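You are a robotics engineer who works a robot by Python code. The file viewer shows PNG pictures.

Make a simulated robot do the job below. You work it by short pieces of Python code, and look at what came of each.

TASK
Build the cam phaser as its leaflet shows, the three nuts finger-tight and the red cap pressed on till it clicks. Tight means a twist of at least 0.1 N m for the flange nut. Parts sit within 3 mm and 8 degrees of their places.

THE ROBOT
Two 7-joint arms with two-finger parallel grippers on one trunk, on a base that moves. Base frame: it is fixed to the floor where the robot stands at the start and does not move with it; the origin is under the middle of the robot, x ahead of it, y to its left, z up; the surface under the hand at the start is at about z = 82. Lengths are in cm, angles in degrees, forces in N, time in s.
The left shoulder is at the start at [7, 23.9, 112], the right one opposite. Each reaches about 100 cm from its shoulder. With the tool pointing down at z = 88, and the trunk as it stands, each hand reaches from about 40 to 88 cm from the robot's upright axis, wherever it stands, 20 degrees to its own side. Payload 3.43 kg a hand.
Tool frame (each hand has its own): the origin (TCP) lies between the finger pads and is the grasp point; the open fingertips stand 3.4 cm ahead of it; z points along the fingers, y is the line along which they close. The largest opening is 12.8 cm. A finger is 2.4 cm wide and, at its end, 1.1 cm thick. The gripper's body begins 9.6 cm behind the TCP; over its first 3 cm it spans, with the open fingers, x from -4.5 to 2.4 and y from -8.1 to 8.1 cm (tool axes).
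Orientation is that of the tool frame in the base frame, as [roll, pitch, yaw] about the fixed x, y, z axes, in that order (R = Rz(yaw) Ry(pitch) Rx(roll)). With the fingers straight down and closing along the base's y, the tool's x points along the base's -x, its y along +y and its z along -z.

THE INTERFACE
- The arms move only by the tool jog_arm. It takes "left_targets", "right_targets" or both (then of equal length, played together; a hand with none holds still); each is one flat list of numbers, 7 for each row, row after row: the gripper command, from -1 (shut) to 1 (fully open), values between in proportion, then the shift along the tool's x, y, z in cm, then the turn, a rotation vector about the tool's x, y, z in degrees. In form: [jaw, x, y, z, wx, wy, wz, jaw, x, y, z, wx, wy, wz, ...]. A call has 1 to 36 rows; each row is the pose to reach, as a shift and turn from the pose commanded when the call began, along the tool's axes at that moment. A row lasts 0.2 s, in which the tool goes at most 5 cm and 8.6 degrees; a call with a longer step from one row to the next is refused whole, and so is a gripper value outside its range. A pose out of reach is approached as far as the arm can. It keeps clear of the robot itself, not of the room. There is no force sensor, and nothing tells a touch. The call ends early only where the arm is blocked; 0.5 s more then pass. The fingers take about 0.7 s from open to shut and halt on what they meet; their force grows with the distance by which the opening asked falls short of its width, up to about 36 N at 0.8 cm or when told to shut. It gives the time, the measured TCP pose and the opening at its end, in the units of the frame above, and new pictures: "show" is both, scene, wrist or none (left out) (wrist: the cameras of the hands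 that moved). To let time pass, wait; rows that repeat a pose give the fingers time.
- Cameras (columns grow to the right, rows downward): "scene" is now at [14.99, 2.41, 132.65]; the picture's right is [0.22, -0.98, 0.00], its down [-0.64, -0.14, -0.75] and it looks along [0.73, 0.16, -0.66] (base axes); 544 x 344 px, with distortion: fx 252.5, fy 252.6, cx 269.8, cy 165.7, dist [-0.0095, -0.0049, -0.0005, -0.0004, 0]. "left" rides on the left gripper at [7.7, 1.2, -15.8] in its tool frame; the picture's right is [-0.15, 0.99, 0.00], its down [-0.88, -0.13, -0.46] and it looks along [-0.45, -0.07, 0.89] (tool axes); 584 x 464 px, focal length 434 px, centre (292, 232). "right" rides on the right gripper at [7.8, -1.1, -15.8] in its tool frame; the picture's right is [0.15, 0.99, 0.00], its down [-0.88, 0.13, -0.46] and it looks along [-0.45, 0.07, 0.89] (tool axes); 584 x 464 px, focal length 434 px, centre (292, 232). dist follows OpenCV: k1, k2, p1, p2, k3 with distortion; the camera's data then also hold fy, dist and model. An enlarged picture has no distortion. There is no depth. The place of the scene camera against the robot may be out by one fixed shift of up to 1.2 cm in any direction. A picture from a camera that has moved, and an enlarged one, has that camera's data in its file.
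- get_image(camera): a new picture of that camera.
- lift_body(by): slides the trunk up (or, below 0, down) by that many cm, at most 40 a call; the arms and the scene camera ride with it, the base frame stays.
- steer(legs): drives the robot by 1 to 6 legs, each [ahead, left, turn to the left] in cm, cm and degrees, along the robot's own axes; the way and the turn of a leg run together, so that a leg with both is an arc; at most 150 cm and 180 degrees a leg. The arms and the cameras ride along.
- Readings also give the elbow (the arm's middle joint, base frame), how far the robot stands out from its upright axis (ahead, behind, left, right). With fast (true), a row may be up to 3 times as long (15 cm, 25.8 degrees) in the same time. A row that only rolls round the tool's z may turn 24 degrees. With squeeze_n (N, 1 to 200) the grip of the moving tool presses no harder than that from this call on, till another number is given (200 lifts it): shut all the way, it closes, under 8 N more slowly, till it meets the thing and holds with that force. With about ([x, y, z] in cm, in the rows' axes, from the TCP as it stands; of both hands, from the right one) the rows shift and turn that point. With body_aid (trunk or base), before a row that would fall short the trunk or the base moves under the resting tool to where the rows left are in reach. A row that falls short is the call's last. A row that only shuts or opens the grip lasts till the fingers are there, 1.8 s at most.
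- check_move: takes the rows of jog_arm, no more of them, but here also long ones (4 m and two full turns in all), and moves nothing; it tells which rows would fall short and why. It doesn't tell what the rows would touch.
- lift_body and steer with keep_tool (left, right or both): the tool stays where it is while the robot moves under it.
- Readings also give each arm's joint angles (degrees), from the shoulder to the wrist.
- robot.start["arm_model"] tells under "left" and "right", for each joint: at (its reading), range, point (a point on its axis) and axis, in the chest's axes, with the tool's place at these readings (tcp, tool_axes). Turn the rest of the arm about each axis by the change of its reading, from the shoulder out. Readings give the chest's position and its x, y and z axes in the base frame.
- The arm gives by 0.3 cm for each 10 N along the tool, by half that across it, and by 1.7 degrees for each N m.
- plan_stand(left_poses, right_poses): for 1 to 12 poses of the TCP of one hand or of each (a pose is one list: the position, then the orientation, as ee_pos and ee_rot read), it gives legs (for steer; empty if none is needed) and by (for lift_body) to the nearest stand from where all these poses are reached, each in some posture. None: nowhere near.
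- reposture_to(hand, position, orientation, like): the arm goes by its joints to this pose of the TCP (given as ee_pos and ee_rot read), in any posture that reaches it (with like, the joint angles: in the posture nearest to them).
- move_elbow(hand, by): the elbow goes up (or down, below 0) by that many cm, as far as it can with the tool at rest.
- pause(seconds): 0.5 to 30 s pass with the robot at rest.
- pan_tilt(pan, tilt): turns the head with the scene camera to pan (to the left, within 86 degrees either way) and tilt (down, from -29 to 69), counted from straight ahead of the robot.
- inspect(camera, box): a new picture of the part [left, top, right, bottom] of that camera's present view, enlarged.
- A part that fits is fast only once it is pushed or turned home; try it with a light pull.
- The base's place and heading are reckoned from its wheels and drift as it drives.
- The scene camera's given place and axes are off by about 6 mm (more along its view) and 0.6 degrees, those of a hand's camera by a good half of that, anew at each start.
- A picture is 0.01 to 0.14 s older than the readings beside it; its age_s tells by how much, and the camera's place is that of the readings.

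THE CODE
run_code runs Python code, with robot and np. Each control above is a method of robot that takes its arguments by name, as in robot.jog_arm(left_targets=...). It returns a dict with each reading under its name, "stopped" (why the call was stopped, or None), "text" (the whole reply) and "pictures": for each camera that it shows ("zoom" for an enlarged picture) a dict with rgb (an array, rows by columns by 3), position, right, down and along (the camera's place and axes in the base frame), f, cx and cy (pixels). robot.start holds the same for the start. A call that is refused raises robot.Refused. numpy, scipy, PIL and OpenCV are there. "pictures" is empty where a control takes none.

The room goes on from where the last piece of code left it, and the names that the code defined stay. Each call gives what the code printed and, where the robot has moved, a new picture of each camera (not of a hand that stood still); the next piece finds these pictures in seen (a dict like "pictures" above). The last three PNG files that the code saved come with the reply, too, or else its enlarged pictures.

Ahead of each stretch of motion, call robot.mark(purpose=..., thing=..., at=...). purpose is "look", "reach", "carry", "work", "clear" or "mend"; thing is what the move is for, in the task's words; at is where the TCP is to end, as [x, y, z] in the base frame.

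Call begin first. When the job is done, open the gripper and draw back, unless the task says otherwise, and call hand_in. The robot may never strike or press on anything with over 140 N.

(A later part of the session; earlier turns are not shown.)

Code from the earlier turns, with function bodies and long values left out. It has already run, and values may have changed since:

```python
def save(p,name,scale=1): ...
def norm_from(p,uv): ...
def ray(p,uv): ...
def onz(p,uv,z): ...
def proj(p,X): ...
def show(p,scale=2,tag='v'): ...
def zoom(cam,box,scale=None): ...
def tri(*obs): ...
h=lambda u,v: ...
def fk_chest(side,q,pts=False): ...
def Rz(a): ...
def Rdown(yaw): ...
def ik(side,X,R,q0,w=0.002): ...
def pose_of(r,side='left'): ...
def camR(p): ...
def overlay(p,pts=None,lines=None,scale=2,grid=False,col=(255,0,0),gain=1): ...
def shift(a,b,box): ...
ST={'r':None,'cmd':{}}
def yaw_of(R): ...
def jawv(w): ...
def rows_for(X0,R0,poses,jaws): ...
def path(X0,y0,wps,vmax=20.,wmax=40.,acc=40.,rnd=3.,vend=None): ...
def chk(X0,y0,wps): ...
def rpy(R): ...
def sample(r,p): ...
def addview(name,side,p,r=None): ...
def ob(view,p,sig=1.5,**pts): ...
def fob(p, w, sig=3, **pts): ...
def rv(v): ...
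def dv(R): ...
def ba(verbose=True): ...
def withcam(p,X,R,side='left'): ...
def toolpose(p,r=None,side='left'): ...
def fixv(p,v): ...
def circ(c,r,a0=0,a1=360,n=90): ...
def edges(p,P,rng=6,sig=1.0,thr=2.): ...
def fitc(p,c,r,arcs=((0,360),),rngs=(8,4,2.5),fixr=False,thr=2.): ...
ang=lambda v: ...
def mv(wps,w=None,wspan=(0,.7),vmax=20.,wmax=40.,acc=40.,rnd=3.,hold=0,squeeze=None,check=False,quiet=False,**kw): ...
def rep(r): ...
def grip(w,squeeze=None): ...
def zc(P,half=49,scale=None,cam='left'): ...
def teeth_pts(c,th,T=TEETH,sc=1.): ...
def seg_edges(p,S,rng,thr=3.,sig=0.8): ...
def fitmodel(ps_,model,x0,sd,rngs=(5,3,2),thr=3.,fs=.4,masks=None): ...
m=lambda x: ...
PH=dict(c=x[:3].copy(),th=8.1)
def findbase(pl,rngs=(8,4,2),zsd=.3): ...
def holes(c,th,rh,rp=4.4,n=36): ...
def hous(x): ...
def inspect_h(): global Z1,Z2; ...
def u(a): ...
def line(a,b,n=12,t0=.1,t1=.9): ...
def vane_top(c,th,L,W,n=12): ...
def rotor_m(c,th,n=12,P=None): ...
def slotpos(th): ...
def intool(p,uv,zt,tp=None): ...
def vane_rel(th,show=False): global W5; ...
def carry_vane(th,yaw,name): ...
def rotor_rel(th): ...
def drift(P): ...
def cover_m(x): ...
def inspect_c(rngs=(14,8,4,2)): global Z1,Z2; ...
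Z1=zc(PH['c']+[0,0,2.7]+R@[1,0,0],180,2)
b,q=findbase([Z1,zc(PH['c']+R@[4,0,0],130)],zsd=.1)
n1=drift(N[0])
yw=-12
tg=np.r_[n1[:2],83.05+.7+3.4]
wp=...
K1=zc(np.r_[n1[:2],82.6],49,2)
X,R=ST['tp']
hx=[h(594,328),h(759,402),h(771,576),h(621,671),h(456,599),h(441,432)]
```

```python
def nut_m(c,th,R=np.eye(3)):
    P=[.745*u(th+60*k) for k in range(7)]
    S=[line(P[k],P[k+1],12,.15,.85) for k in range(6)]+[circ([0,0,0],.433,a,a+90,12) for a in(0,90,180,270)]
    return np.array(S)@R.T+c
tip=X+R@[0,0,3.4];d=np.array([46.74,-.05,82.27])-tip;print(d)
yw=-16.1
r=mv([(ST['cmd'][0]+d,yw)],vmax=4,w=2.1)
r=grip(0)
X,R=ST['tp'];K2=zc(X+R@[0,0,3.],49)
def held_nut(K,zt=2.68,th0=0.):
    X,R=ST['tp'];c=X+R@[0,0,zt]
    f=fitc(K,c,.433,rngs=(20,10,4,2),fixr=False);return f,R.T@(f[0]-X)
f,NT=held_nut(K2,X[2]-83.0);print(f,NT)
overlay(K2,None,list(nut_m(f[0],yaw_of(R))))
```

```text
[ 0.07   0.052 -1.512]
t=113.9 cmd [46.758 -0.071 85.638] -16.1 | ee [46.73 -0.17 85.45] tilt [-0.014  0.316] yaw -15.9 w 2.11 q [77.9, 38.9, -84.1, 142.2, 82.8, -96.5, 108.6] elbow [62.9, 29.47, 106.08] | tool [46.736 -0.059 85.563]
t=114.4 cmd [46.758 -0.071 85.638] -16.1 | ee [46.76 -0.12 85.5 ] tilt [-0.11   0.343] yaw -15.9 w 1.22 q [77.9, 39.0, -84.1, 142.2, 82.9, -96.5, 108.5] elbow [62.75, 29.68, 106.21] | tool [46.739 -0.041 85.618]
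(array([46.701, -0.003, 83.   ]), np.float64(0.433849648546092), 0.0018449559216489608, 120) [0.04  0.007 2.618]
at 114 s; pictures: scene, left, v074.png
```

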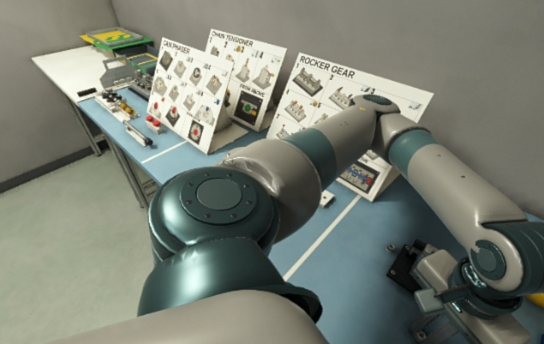

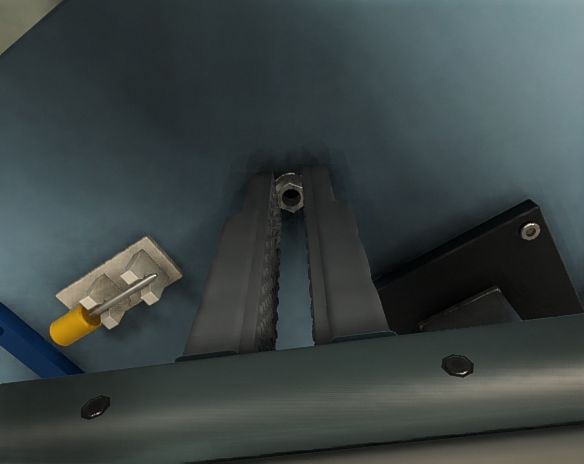

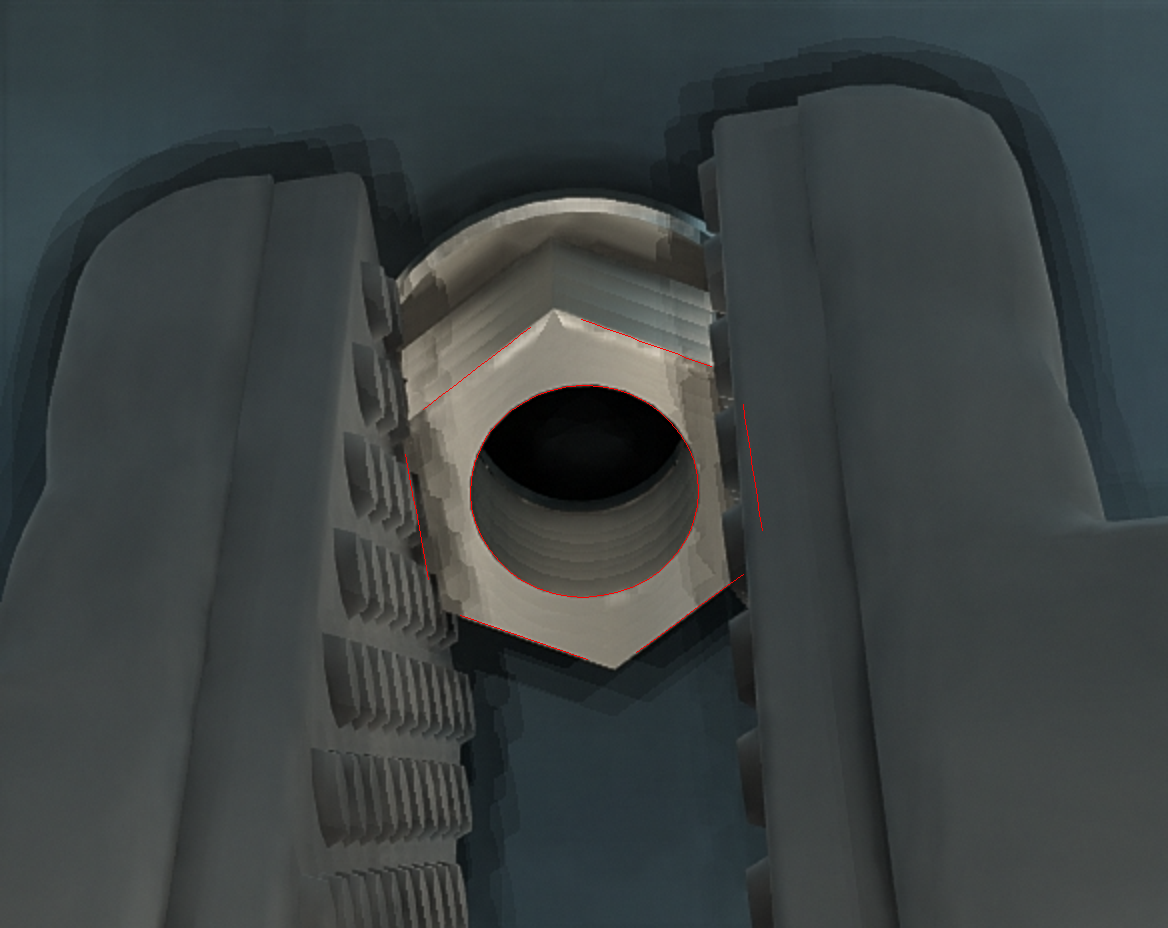

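```python
def stud(k): return PH['c']+4.4*u(PH['th']+k)+[0,0,3.83]
qn=np.array([82,125,-82,124,95,-90,33.])
def ikw(X,R,q0=qn):
    r=ST['r'];Cp=np.array(r['chest position']);Ax=np.array(r['chest axes']).T
    return ik('left',Ax.T@(np.array(X)-Cp),Ax.T@R,q0)
for k in(240,120,0): print(k,stud(k),ikw(stud(k)+[0,0,3.6],Rdown(0)))
NB=NT+[0,0,1.0];yw=132
BIAS=np.array([-.06,.02,.02])
tg=stud(240)+[0,0,.3]-Rdown(yw)@NB-BIAS;X=ST['cmd'][0]
wp=[([X[0]+.3,X[1]-.2,97],-10,14),([56,8,98.5],15),([57,32,98.5],70),([tg[0],tg[1],97.5],yw),(tg+[0,0,.9],yw,7),(tg,yw,1.5)]
print(mv(wp,check=True,rnd=5,vmax=24,wmax=41))
```

```text
240 [44.477 50.272 89.61 ] (array([ 80.817, 128.716, -80.68 , 131.089,  95.896, -87.843,  24.956]), np.float64(0.0004705720803725105))
120 [43.363 57.811 89.61 ] (array([ 82.084, 132.639, -82.827, 120.818,  95.452, -88.447,  10.668]), np.float64(0.0005013078010793324))
0 [50.449 55.007 89.61 ] (array([ 79.414, 122.252, -80.23 , 117.541,  95.529, -88.124,  17.906]), np.float64(0.00022844163637071894))
(27, 'every row is in reach')
at 114 s; pictures: scene
```

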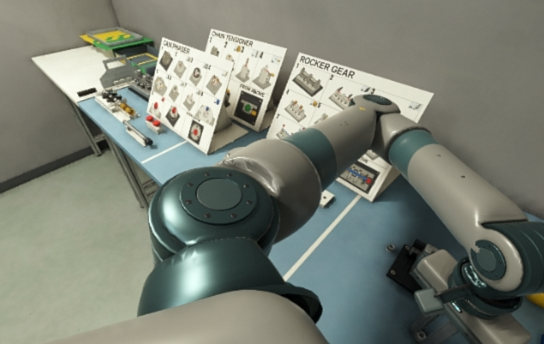

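```python
yw=138;tg=stud(240)+[0,0,.3]-Rdown(yw)@NB-BIAS
wp=[([X[0]+.3,X[1]-.2,97],-10,14),([56,8,98.5],17),([57,32,98.5],74),([tg[0],tg[1],97.5],yw),(tg+[0,0,.9],yw,7),(tg,yw,1.5)]
robot.mark(purpose='carry',thing='first flange nut',at=list(map(float,tg-[0,0,.4])))
r=mv(wp,rnd=5,vmax=24,wmax=41)
def look_nut(k,show=True,NBv=None):
    global K2,Z1,b
    X,R=ST['tp'];K2=zc(X+R@NT+R@[0,0,.5],49,2 if show else None);Z1=zc(PH['c']+[0,0,1.5],190,2 if show else None)
    b,q=findbase([Z1],zsd=.1);s_=b[:3]+4.4*u(b[3]+k)+[0,0,3.83];rel=X+R@NB-s_
    print('base',b,q,'nut bottom rel stud top',rel,'true-cmd',X-b[:3]+PH['c']-ST['cmd'][0]);return rel,s_
rel,s_=look_nut(240)
```

```text
t=121.0 cmd [44.513 50.284 93.508] 138.0 | ee [44.36 50.35 93.49] tilt [-0.015  0.282] yaw 138.0 w 1.22 q [83.4, 128.9, -80.4, 131.9, 95.8, -90.7, 163.7] elbow [12.65, 61.77, 116.73] | tool [44.317 50.363 93.488]
v075.png
v076.png
base [46.014 54.414 85.781  8.429] (146, 161, 0.02) nut bottom rel stud top [-0.06   0.021  0.259] true-cmd [-0.113  0.029 -0.021]
at 121 s; pictures: scene, left, v075.png, v076.png
```

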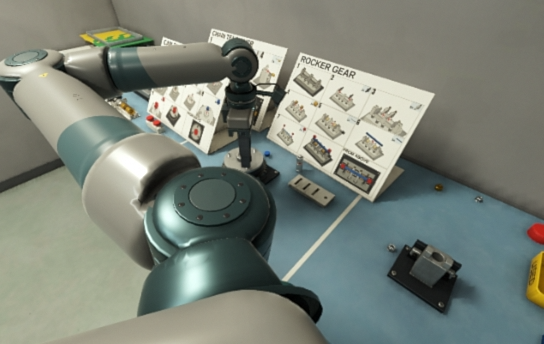

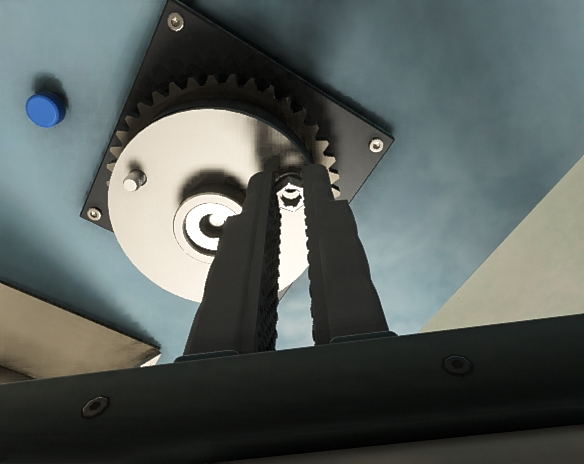

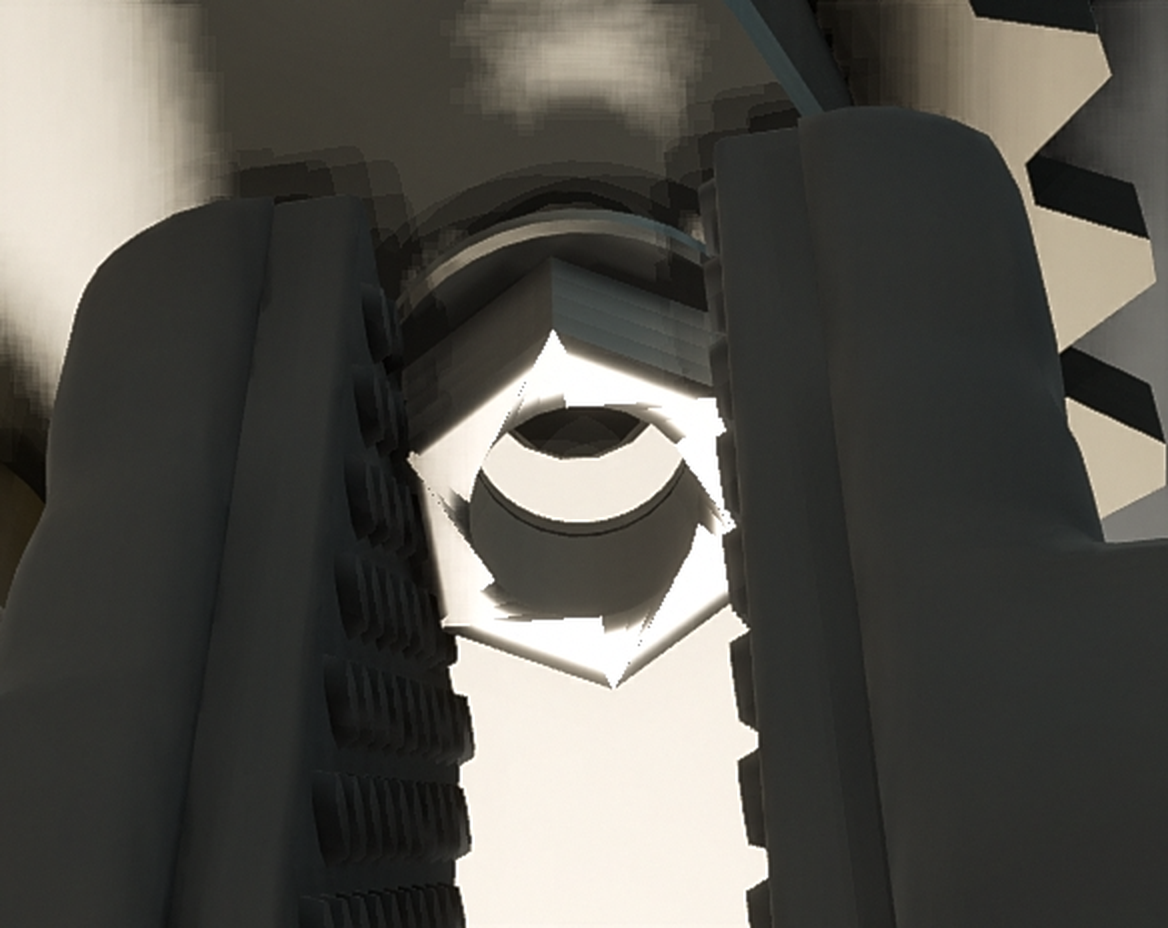

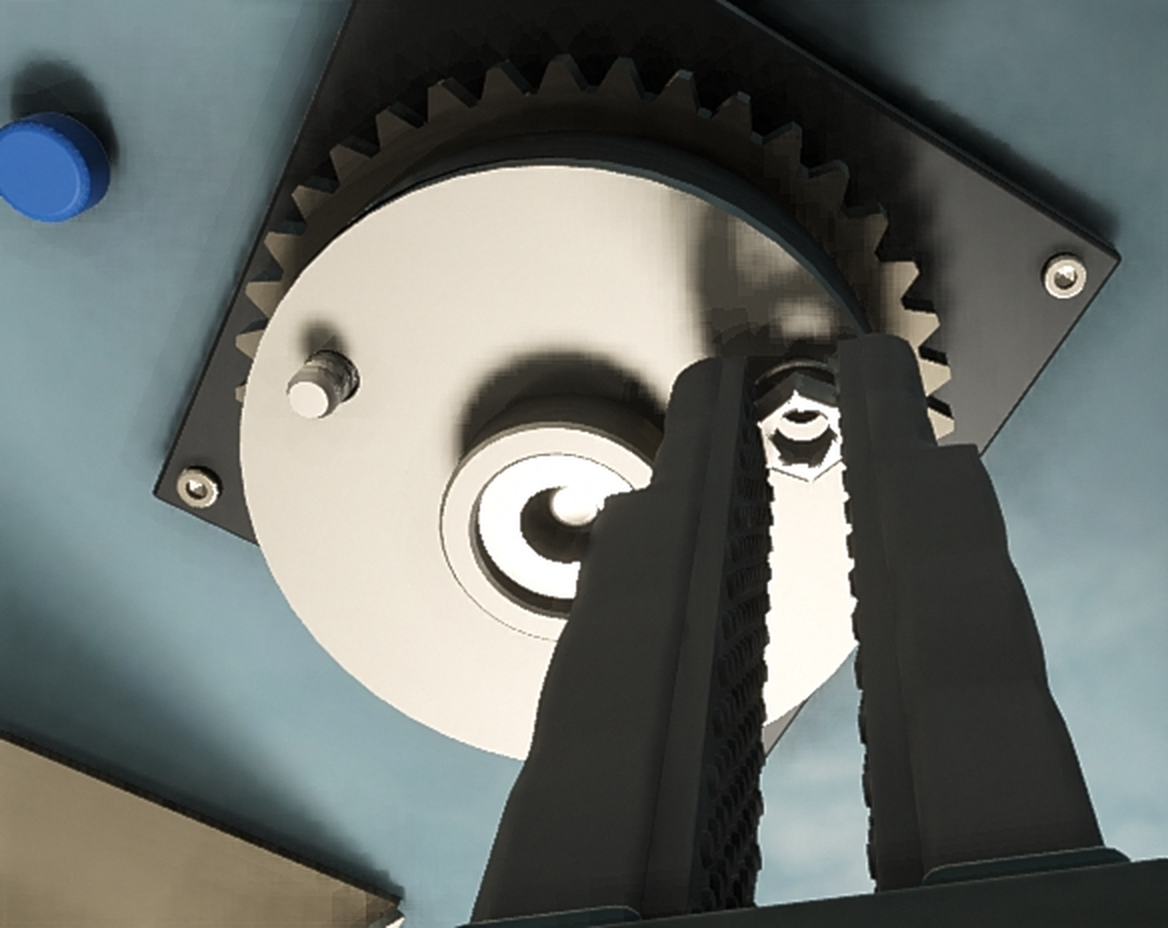

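```python
f=fitc(K2,s_-[0,0,.1],.4,arcs=((95,180),),fixr=True,rngs=(10,5,3));print(f,f[0]-s_)
AX=ST['cmd'][0]+Rdown(yw)@NB-rel+[-.015,0,0]   # commanded place of the nut's underside when it is on the stud's tip
def nutpose(yaw,dz): return AX+[0,0,dz]-Rdown(yaw)@NB
r=mv([(nutpose(yw,.15),yw,.6),(nutpose(yw,-.45),yw,1.)],vmax=1.2,rnd=.05)
rel,s_=look_nut(240,False);show(K2)
Z=zoom('scene',[200,125,290,190],2)
```

```text
(array([44.416, 50.311, 89.511]), np.float64(0.3999996177747758), 0.0020460926506933874, 28) [ 0.02  -0.011 -0.1  ]
t=122.0 cmd [44.558 50.263 92.799] 138.0 | ee [44.45 50.26 92.67] tilt [-0.148  0.134] yaw 137.9 w 1.22 q [83.4, 128.9, -81.7, 131.9, 95.1, -89.6, 163.5] elbow [12.39, 61.97, 116.47] | tool [44.412 50.282 92.671]
base [46.05  54.344 85.711  8.368] (142, 150, 0.03) nut bottom rel stud top [-0.002  0.    -0.487] true-cmd [-0.099  0.038 -0.058]
v078.png
at 122 s; pictures: scene, left, v077.png, v078.png
```

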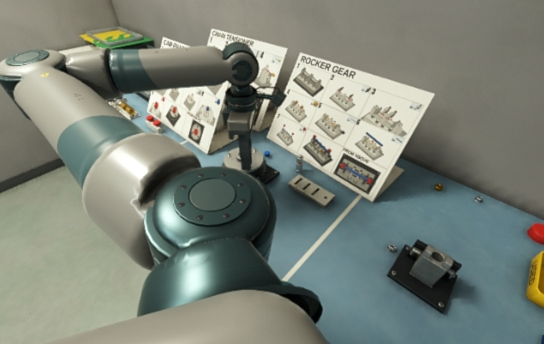

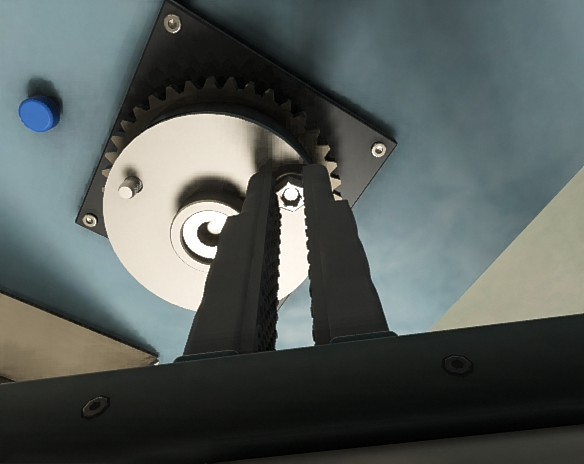

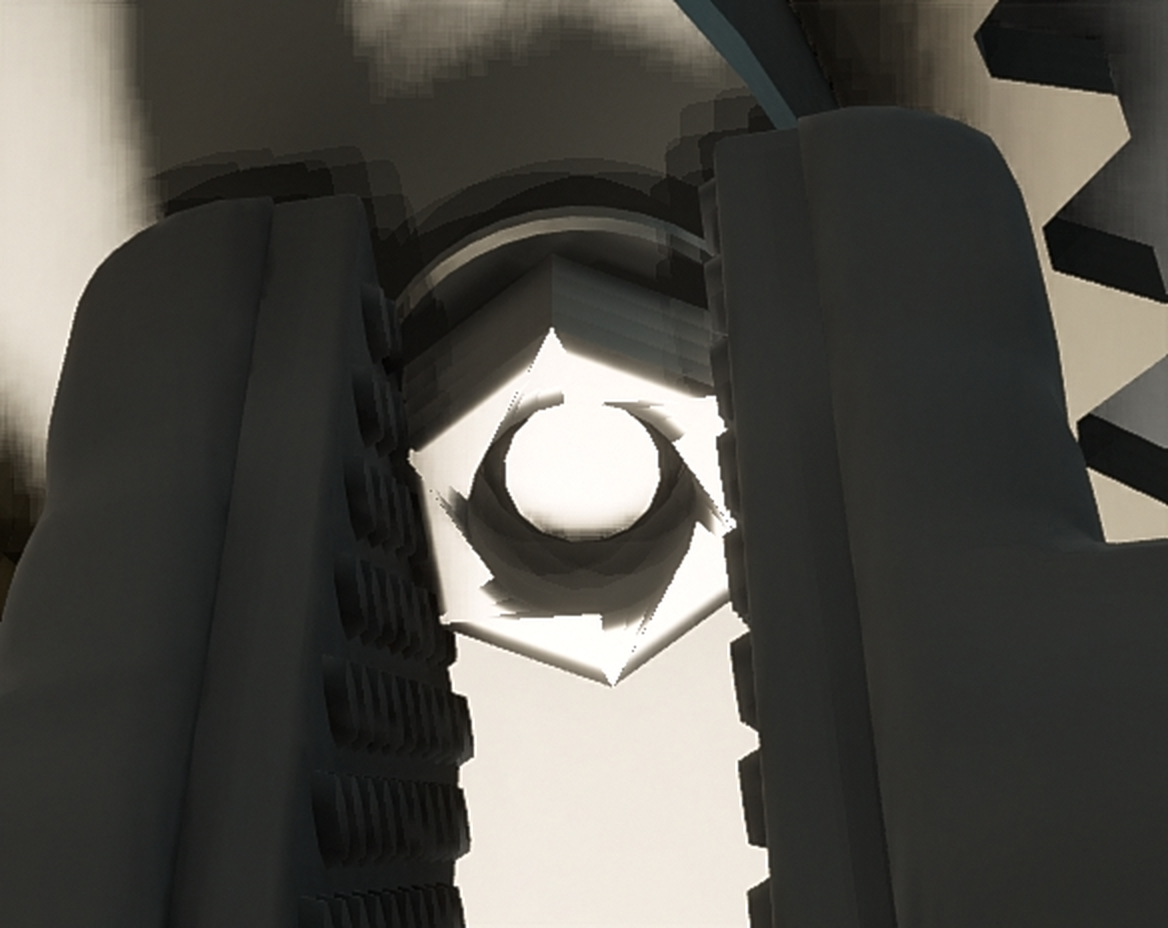

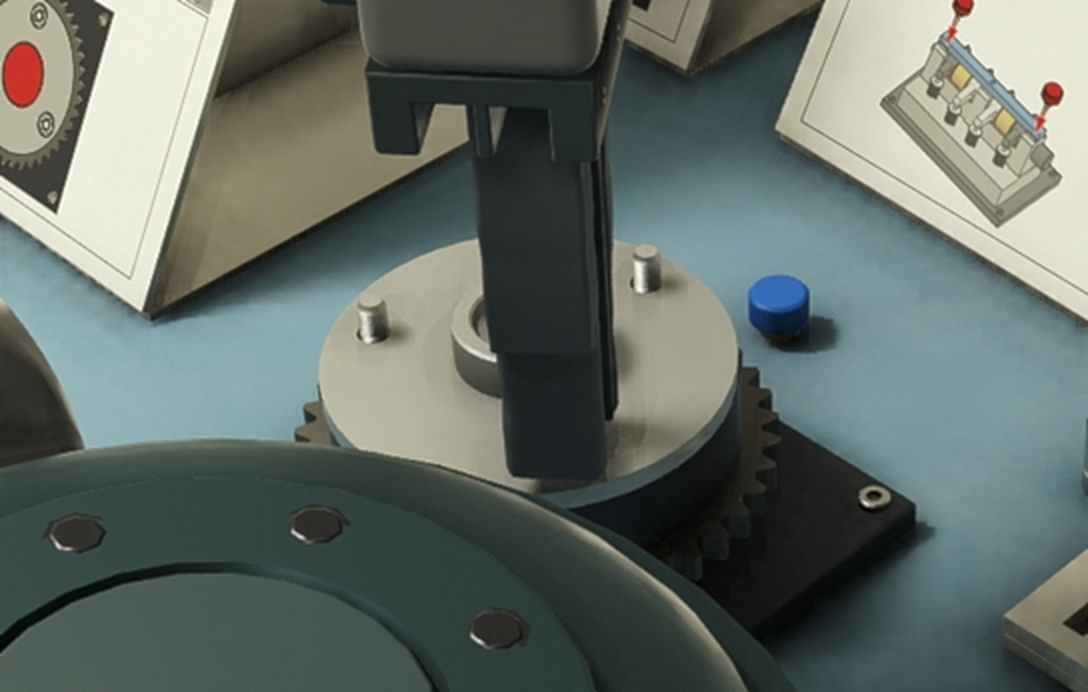

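```python
r=mv([(nutpose(yw,-.95),yw)],vmax=1.2)
rel,s_=look_nut(240,False);show(K2)
```

```text
t=123.0 cmd [44.558 50.263 92.299] 138.0 | ee [44.44 50.25 92.67] tilt [0.193 0.365] yaw 138.1 w 1.22 q [83.3, 128.9, -82.0, 131.9, 94.7, -89.2, 163.6] elbow [12.37, 61.99, 116.25] | tool [44.44  50.344 92.671]
base [46.091 54.419 85.724  8.456] (149, 157, 0.0) nut bottom rel stud top [-0.005  0.003 -0.5  ] true-cmd [-0.113  0.025  0.429]
at 123 s; pictures: scene, v079.png
```

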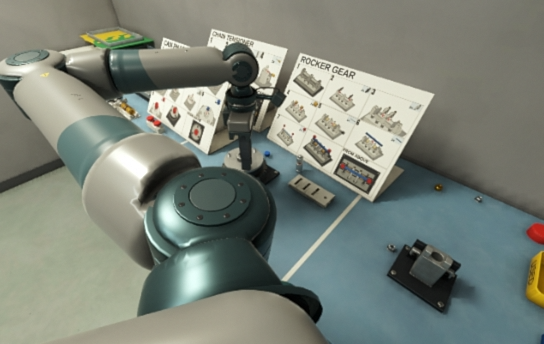

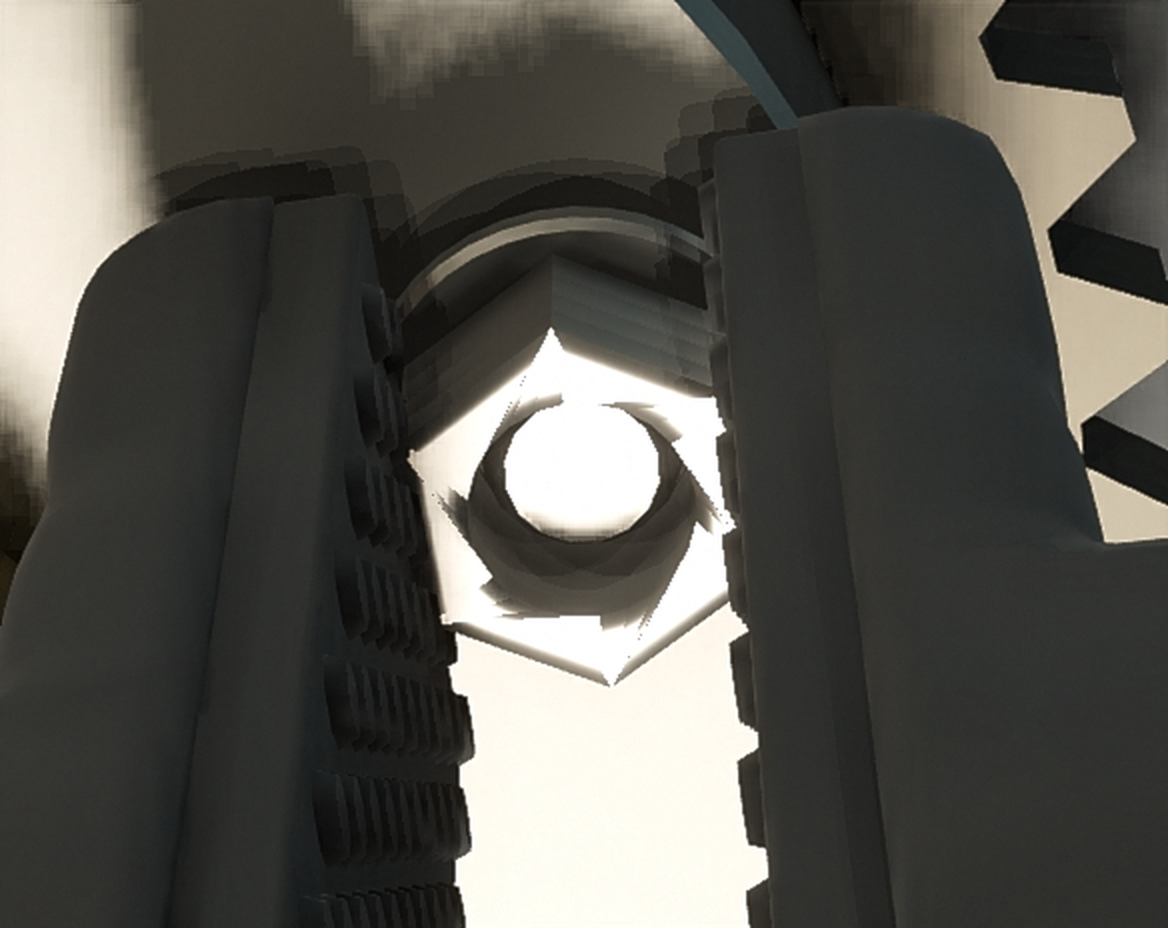

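```python
def spin(y1,dz1,step=18.,dz0=None,w=None,squeeze=None,ease=True):
    X0,y0=ST['cmd'];z0=(X0+Rdown(y0)@NB-AX)[2]
    n=int(np.ceil(abs(y1-y0)/step))+(2 if ease else 0)
    v=np.ones(n)
    if ease and n>3: v[0]=v[-1]=.35;v[1]=v[-2]=.75
    t=np.cumsum(v)/v.sum();za=z0 if dz0 is None else dz0
    poses=[(nutpose(y0+(y1-y0)*a,za+(dz1-za)*a),y0+(y1-y0)*a) for a in t]
    w=ST['w'] if w is None else w;rows=[]
    for X,y in poses: rows+=[jawv(w)]+list(map(float,Rdown(y0).T@(X-X0)))+[0.,0.,float(-(y-y0))]
    kw={'squeeze_n':squeeze} if squeeze else {}
    r=robot.jog_arm(left_targets=rows,show='wrist',**kw)
    ST['cmd']=[poses[-1][0].copy(),float(y1)];ST['w']=w;ST['r']=r
    if r['stopped']: print('STOPPED',r['text'])
    rep(r);return r
robot.mark(purpose='work',thing='first flange nut',at=list(map(float,nutpose(0,-1.05))))
r=spin(138-170,-.95,dz0=-.8)
rel,s_=look_nut(240,False);show(K2)
```

```text
t=125.8 cmd [44.613 50.203 92.299] -32.0 | ee [44.53 50.19 92.6 ] tilt [0.466 0.181] yaw -31.9 w 1.22 q [88.8, 128.6, -83.8, 132.1, 93.8, -93.1, -5.9] elbow [12.59, 62.09, 114.32] | tool [44.526 50.221 92.659]
base [46.151 54.344 85.762  8.255] (150, 163, 0.02) nut bottom rel stud top [ 0.009  0.006 -0.551] true-cmd [-0.141  0.037  0.379]
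at 126 s; pictures: scene, left, v080.png
```

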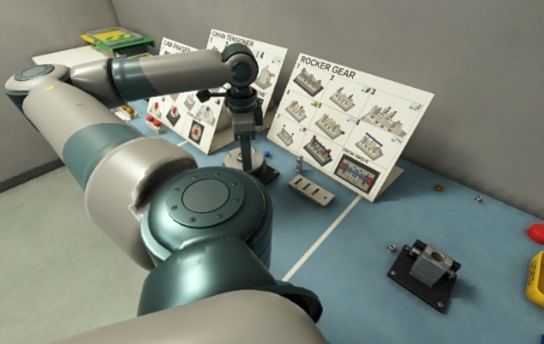

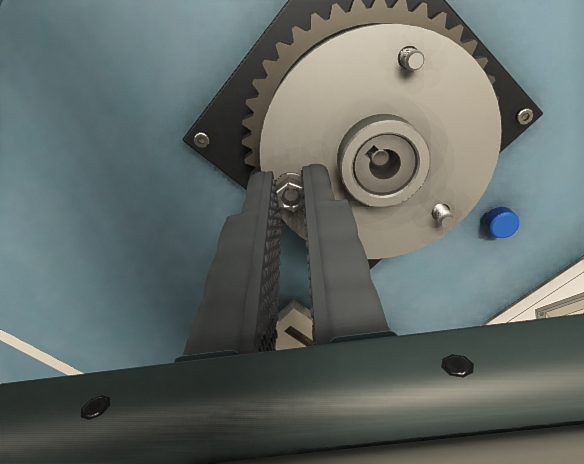

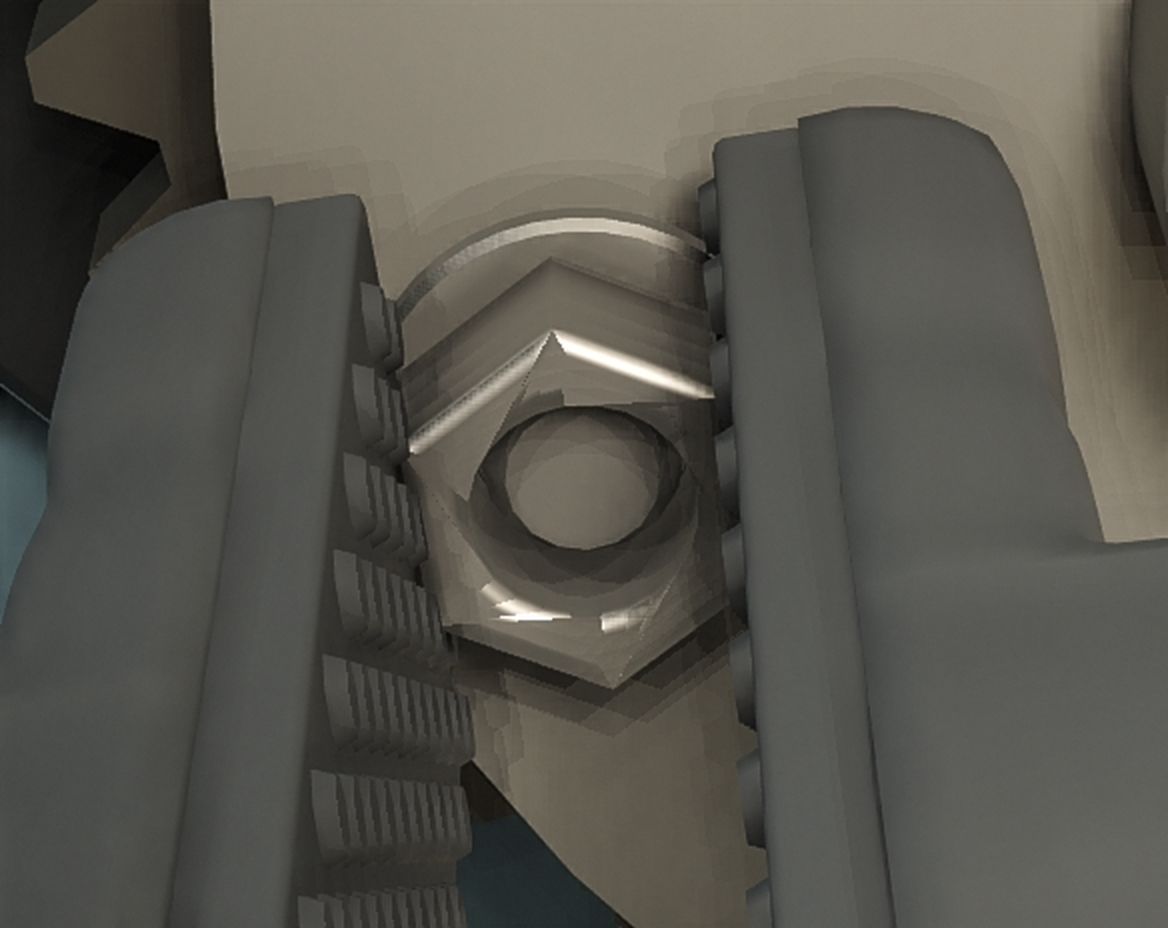

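```python
r=spin(-190,-.6,step=22)
rel,s_=look_nut(240,False);show(K2)
```

```text
t=128.3 cmd [44.545 50.245 92.649] -190.0 | ee [44.51 50.27 92.58] tilt [ 0.296 -0.052] yaw 170.1 w 1.22 q [93.8, 128.5, -85.7, 132.2, 92.9, -96.6, -163.9] elbow [12.5, 62.26, 111.7] | tool [44.438 50.297 92.594]
base [46.116 54.369 85.768  8.283] (144, 162, 0.02) nut bottom rel stud top [ 0.003 -0.008 -0.622] true-cmd [-0.126  0.046 -0.043]
at 128 s; pictures: scene, left, v081.png
```

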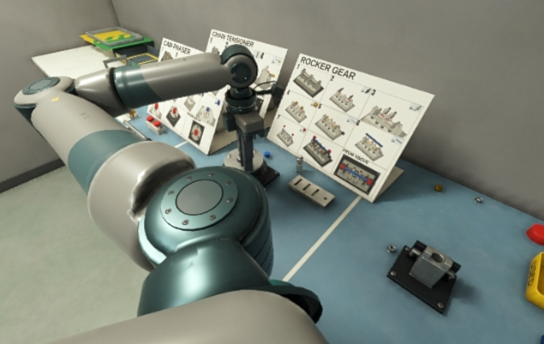

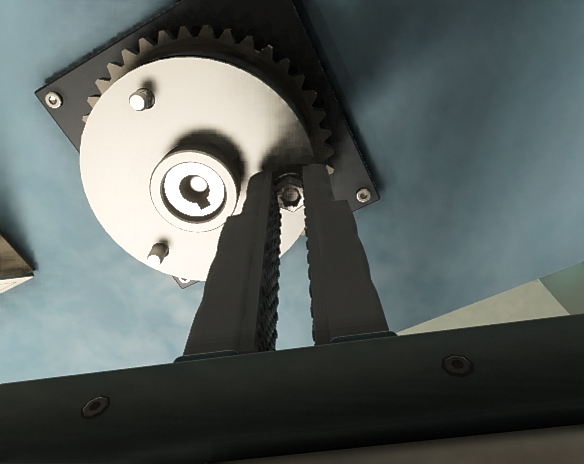

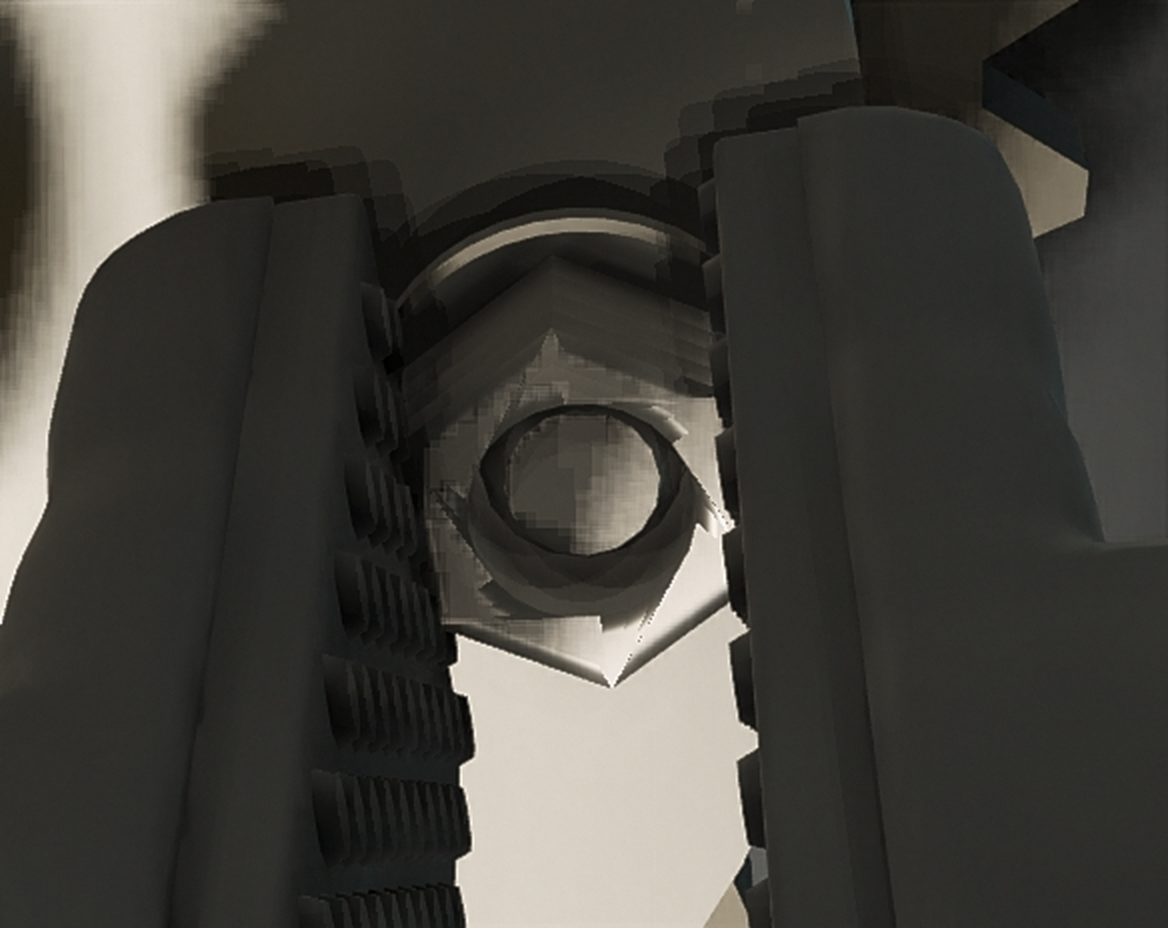

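```python
r=grip(1.85)
r=spin(110,-.55,step=23)
X,R=ST['tp'];K2=zc(X+R@NT+R@[0,0,.5],49,2)
```

```text
t=129.3 cmd [44.545 50.245 92.649] -190.0 | ee [44.46 50.28 92.55] tilt [ 0.197 -0.034] yaw 170.1 w 1.82 q [93.7, 128.5, -85.8, 132.1, 92.9, -96.6, -164.0] elbow [12.5, 62.26, 111.7] | tool [44.396 50.303 92.561]
t=132.9 cmd [44.576 50.271 92.699] 110.0 | ee [44.49 50.21 92.8 ] tilt [ 0.129 -0.059] yaw 110.4 w 1.82 q [83.7, 128.9, -81.8, 131.9, 95.1, -89.6, 135.9] elbow [12.44, 62.25, 116.2] | tool [44.528 50.312 92.679]
v082.png
at 133 s; pictures: scene, left, v082.png
```

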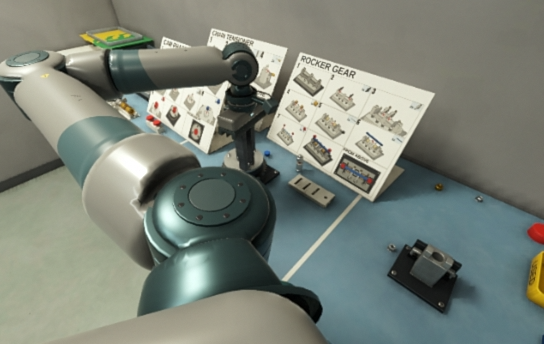

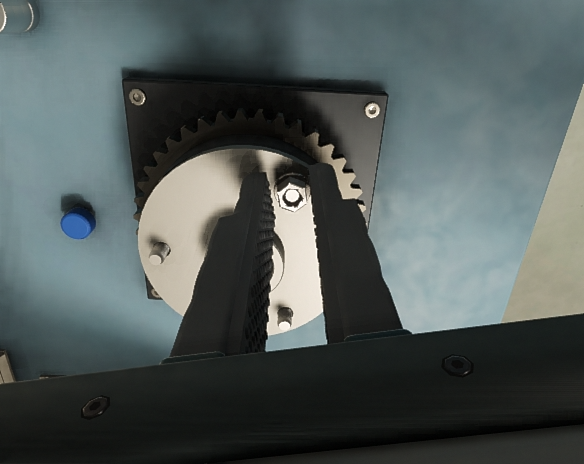

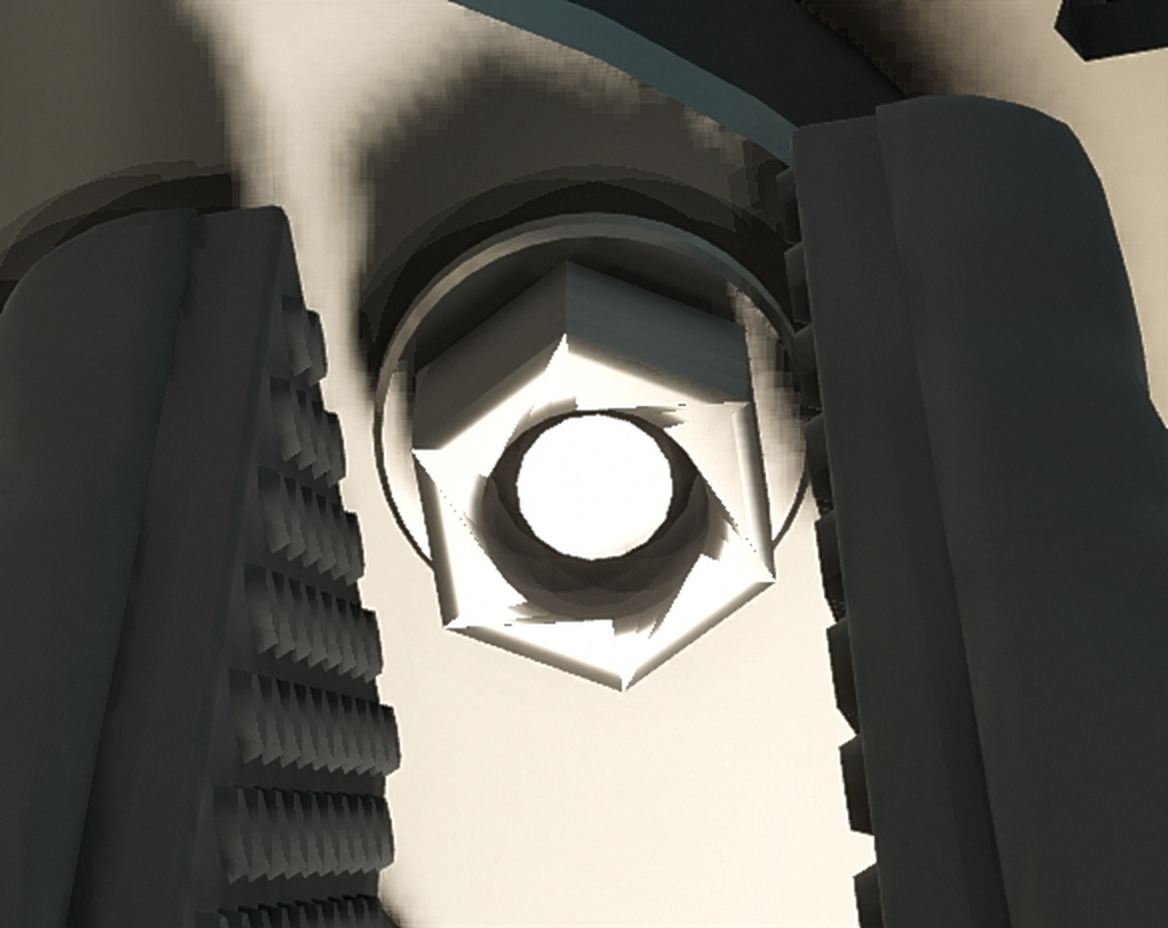

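```python
def cur_dz():
    X0,y0=ST['cmd'];return (X0+Rdown(y0)@NB-AX)[2]
def sweep(y1,k,step=23,squeeze=None,pic=True):
    grip(0,squeeze);y0=ST['cmd'][1]
    r=spin(y1,cur_dz()-.125*(y0-y1)/360,step=step)
    rel,s_=look_nut(k,False)
    if pic: show(K2,1.5)
    return r
def back(y1):
    grip(1.85);return spin(y1,cur_dz(),step=23)
for i in range(3):
    r=sweep(-190,240)
    if r['stopped'] or r['left_gripper_width']>1.27: break
    if i<2: back(110)
```

```text
t=133.4 cmd [44.576 50.271 92.699] 110.0 | ee [44.46 50.19 92.79] tilt [ 0.034 -0.094] yaw 109.9 w 1.22 q [83.7, 128.8, -81.9, 131.8, 95.1, -89.6, 135.4] elbow [12.44, 62.25, 116.2] | tool [44.461 50.238 92.728]
t=137.1 cmd [44.545 50.245 92.595] -190.0 | ee [44.46 50.32 92.63] tilt [0.313 0.046] yaw 169.9 w 1.22 q [92.3, 128.4, -84.6, 132.1, 93.5, -96.1, -163.9] elbow [12.63, 62.0, 112.23] | tool [44.511 50.272 92.581]
base [46.145 54.361 85.798  8.272] (142, 163, 0.01) nut bottom rel stud top [ 0.051 -0.017 -0.664] true-cmd [-0.082  0.03  -0.031]
t=137.6 cmd [44.545 50.245 92.595] -190.0 | ee [44.41 50.29 92.66] tilt [0.313 0.046] yaw 169.9 w 1.82 q [92.3, 128.4, -84.5, 132.2, 93.6, -96.1, -163.9] elbow [12.63, 62.0, 112.23] | tool [44.465 50.24  92.615]
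t=141.4 cmd [44.576 50.271 92.595] 110.0 | ee [44.46 50.37 92.6 ] tilt [-0.163  0.153] yaw 110.3 w 1.82 q [84.2, 128.7, -82.7, 131.9, 94.4, -89.8, 136.0] elbow [12.41, 61.54, 116.08] | tool [44.46  50.322 92.578]
t=141.9 cmd [44.576 50.271 92.595] 110.0 | ee [44.43 50.27 92.45] tilt [ 0.128 -0.059] yaw 110.2 w 1.19 q [84.3, 128.9, -82.8, 131.9, 94.5, -89.5, 135.7] elbow [12.51, 61.92, 116.02] | tool [44.475 50.325 92.502]
t=145.6 cmd [44.545 50.245 92.49 ] -190.0 | ee [44.37 50.28 92.31] tilt [0.134 0.179] yaw 169.9 w 1.19 q [93.6, 128.2, -86.3, 132.2, 92.6, -96.4, -163.7] elbow [12.77, 61.75, 112.3] | tool [44.37  50.396 92.431]
base [46.064 54.476 85.801  8.272] (143, 156, 0.04) nut bottom rel stud top [-0.027 -0.003 -0.818] true-cmd [-0.142  0.038 -0.081]
t=146.4 cmd [44.545 50.245 92.49 ] -190.0 | ee [44.63 50.2  92.4 ] tilt [0.035 0.197] yaw 169.8 w 1.79 q [93.5, 128.1, -86.1, 132.1, 92.7, -96.5, -163.8] elbow [12.84, 61.92, 112.17] | tool [44.529 50.233 92.461]
t=150.1 cmd [44.576 50.271 92.49 ] 110.0 | ee [44.5  50.27 92.27] tilt [-0.222  0.025] yaw 110.1 w 1.79 q [83.5, 128.7, -82.1, 131.8, 95.0, -89.6, 135.8] elbow [12.73, 61.9, 116.2] | tool [44.369 50.271 92.346]
t=150.6 cmd [44.576 50.271 92.49 ] 110.0 | ee [44.54 50.27 92.28] tilt [-0.069  0.188] yaw 110.1 w 1.21 q [83.5, 128.8, -82.1, 132.0, 94.8, -89.4, 135.9] elbow [12.73, 61.9, 116.2] | tool [44.474 50.24  92.359]
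t=154.3 cmd [44.545 50.245 92.386] -190.0 | ee [44.46 50.31 92.35] tilt [0.116 0.082] yaw 170.2 w 1.21 q [92.2, 128.3, -85.1, 132.0, 93.3, -95.8, -163.9] elbow [12.81, 62.12, 112.45] | tool [44.465 50.29  92.407]
base [46.071 54.39  85.817  8.463] (150, 161, 0.02) nut bottom rel stud top [ 0.051 -0.022 -0.858] true-cmd [-0.054  0.018 -0.016]
at 154 s; pictures: scene, left, v083.png, v084.png, v085.png
```

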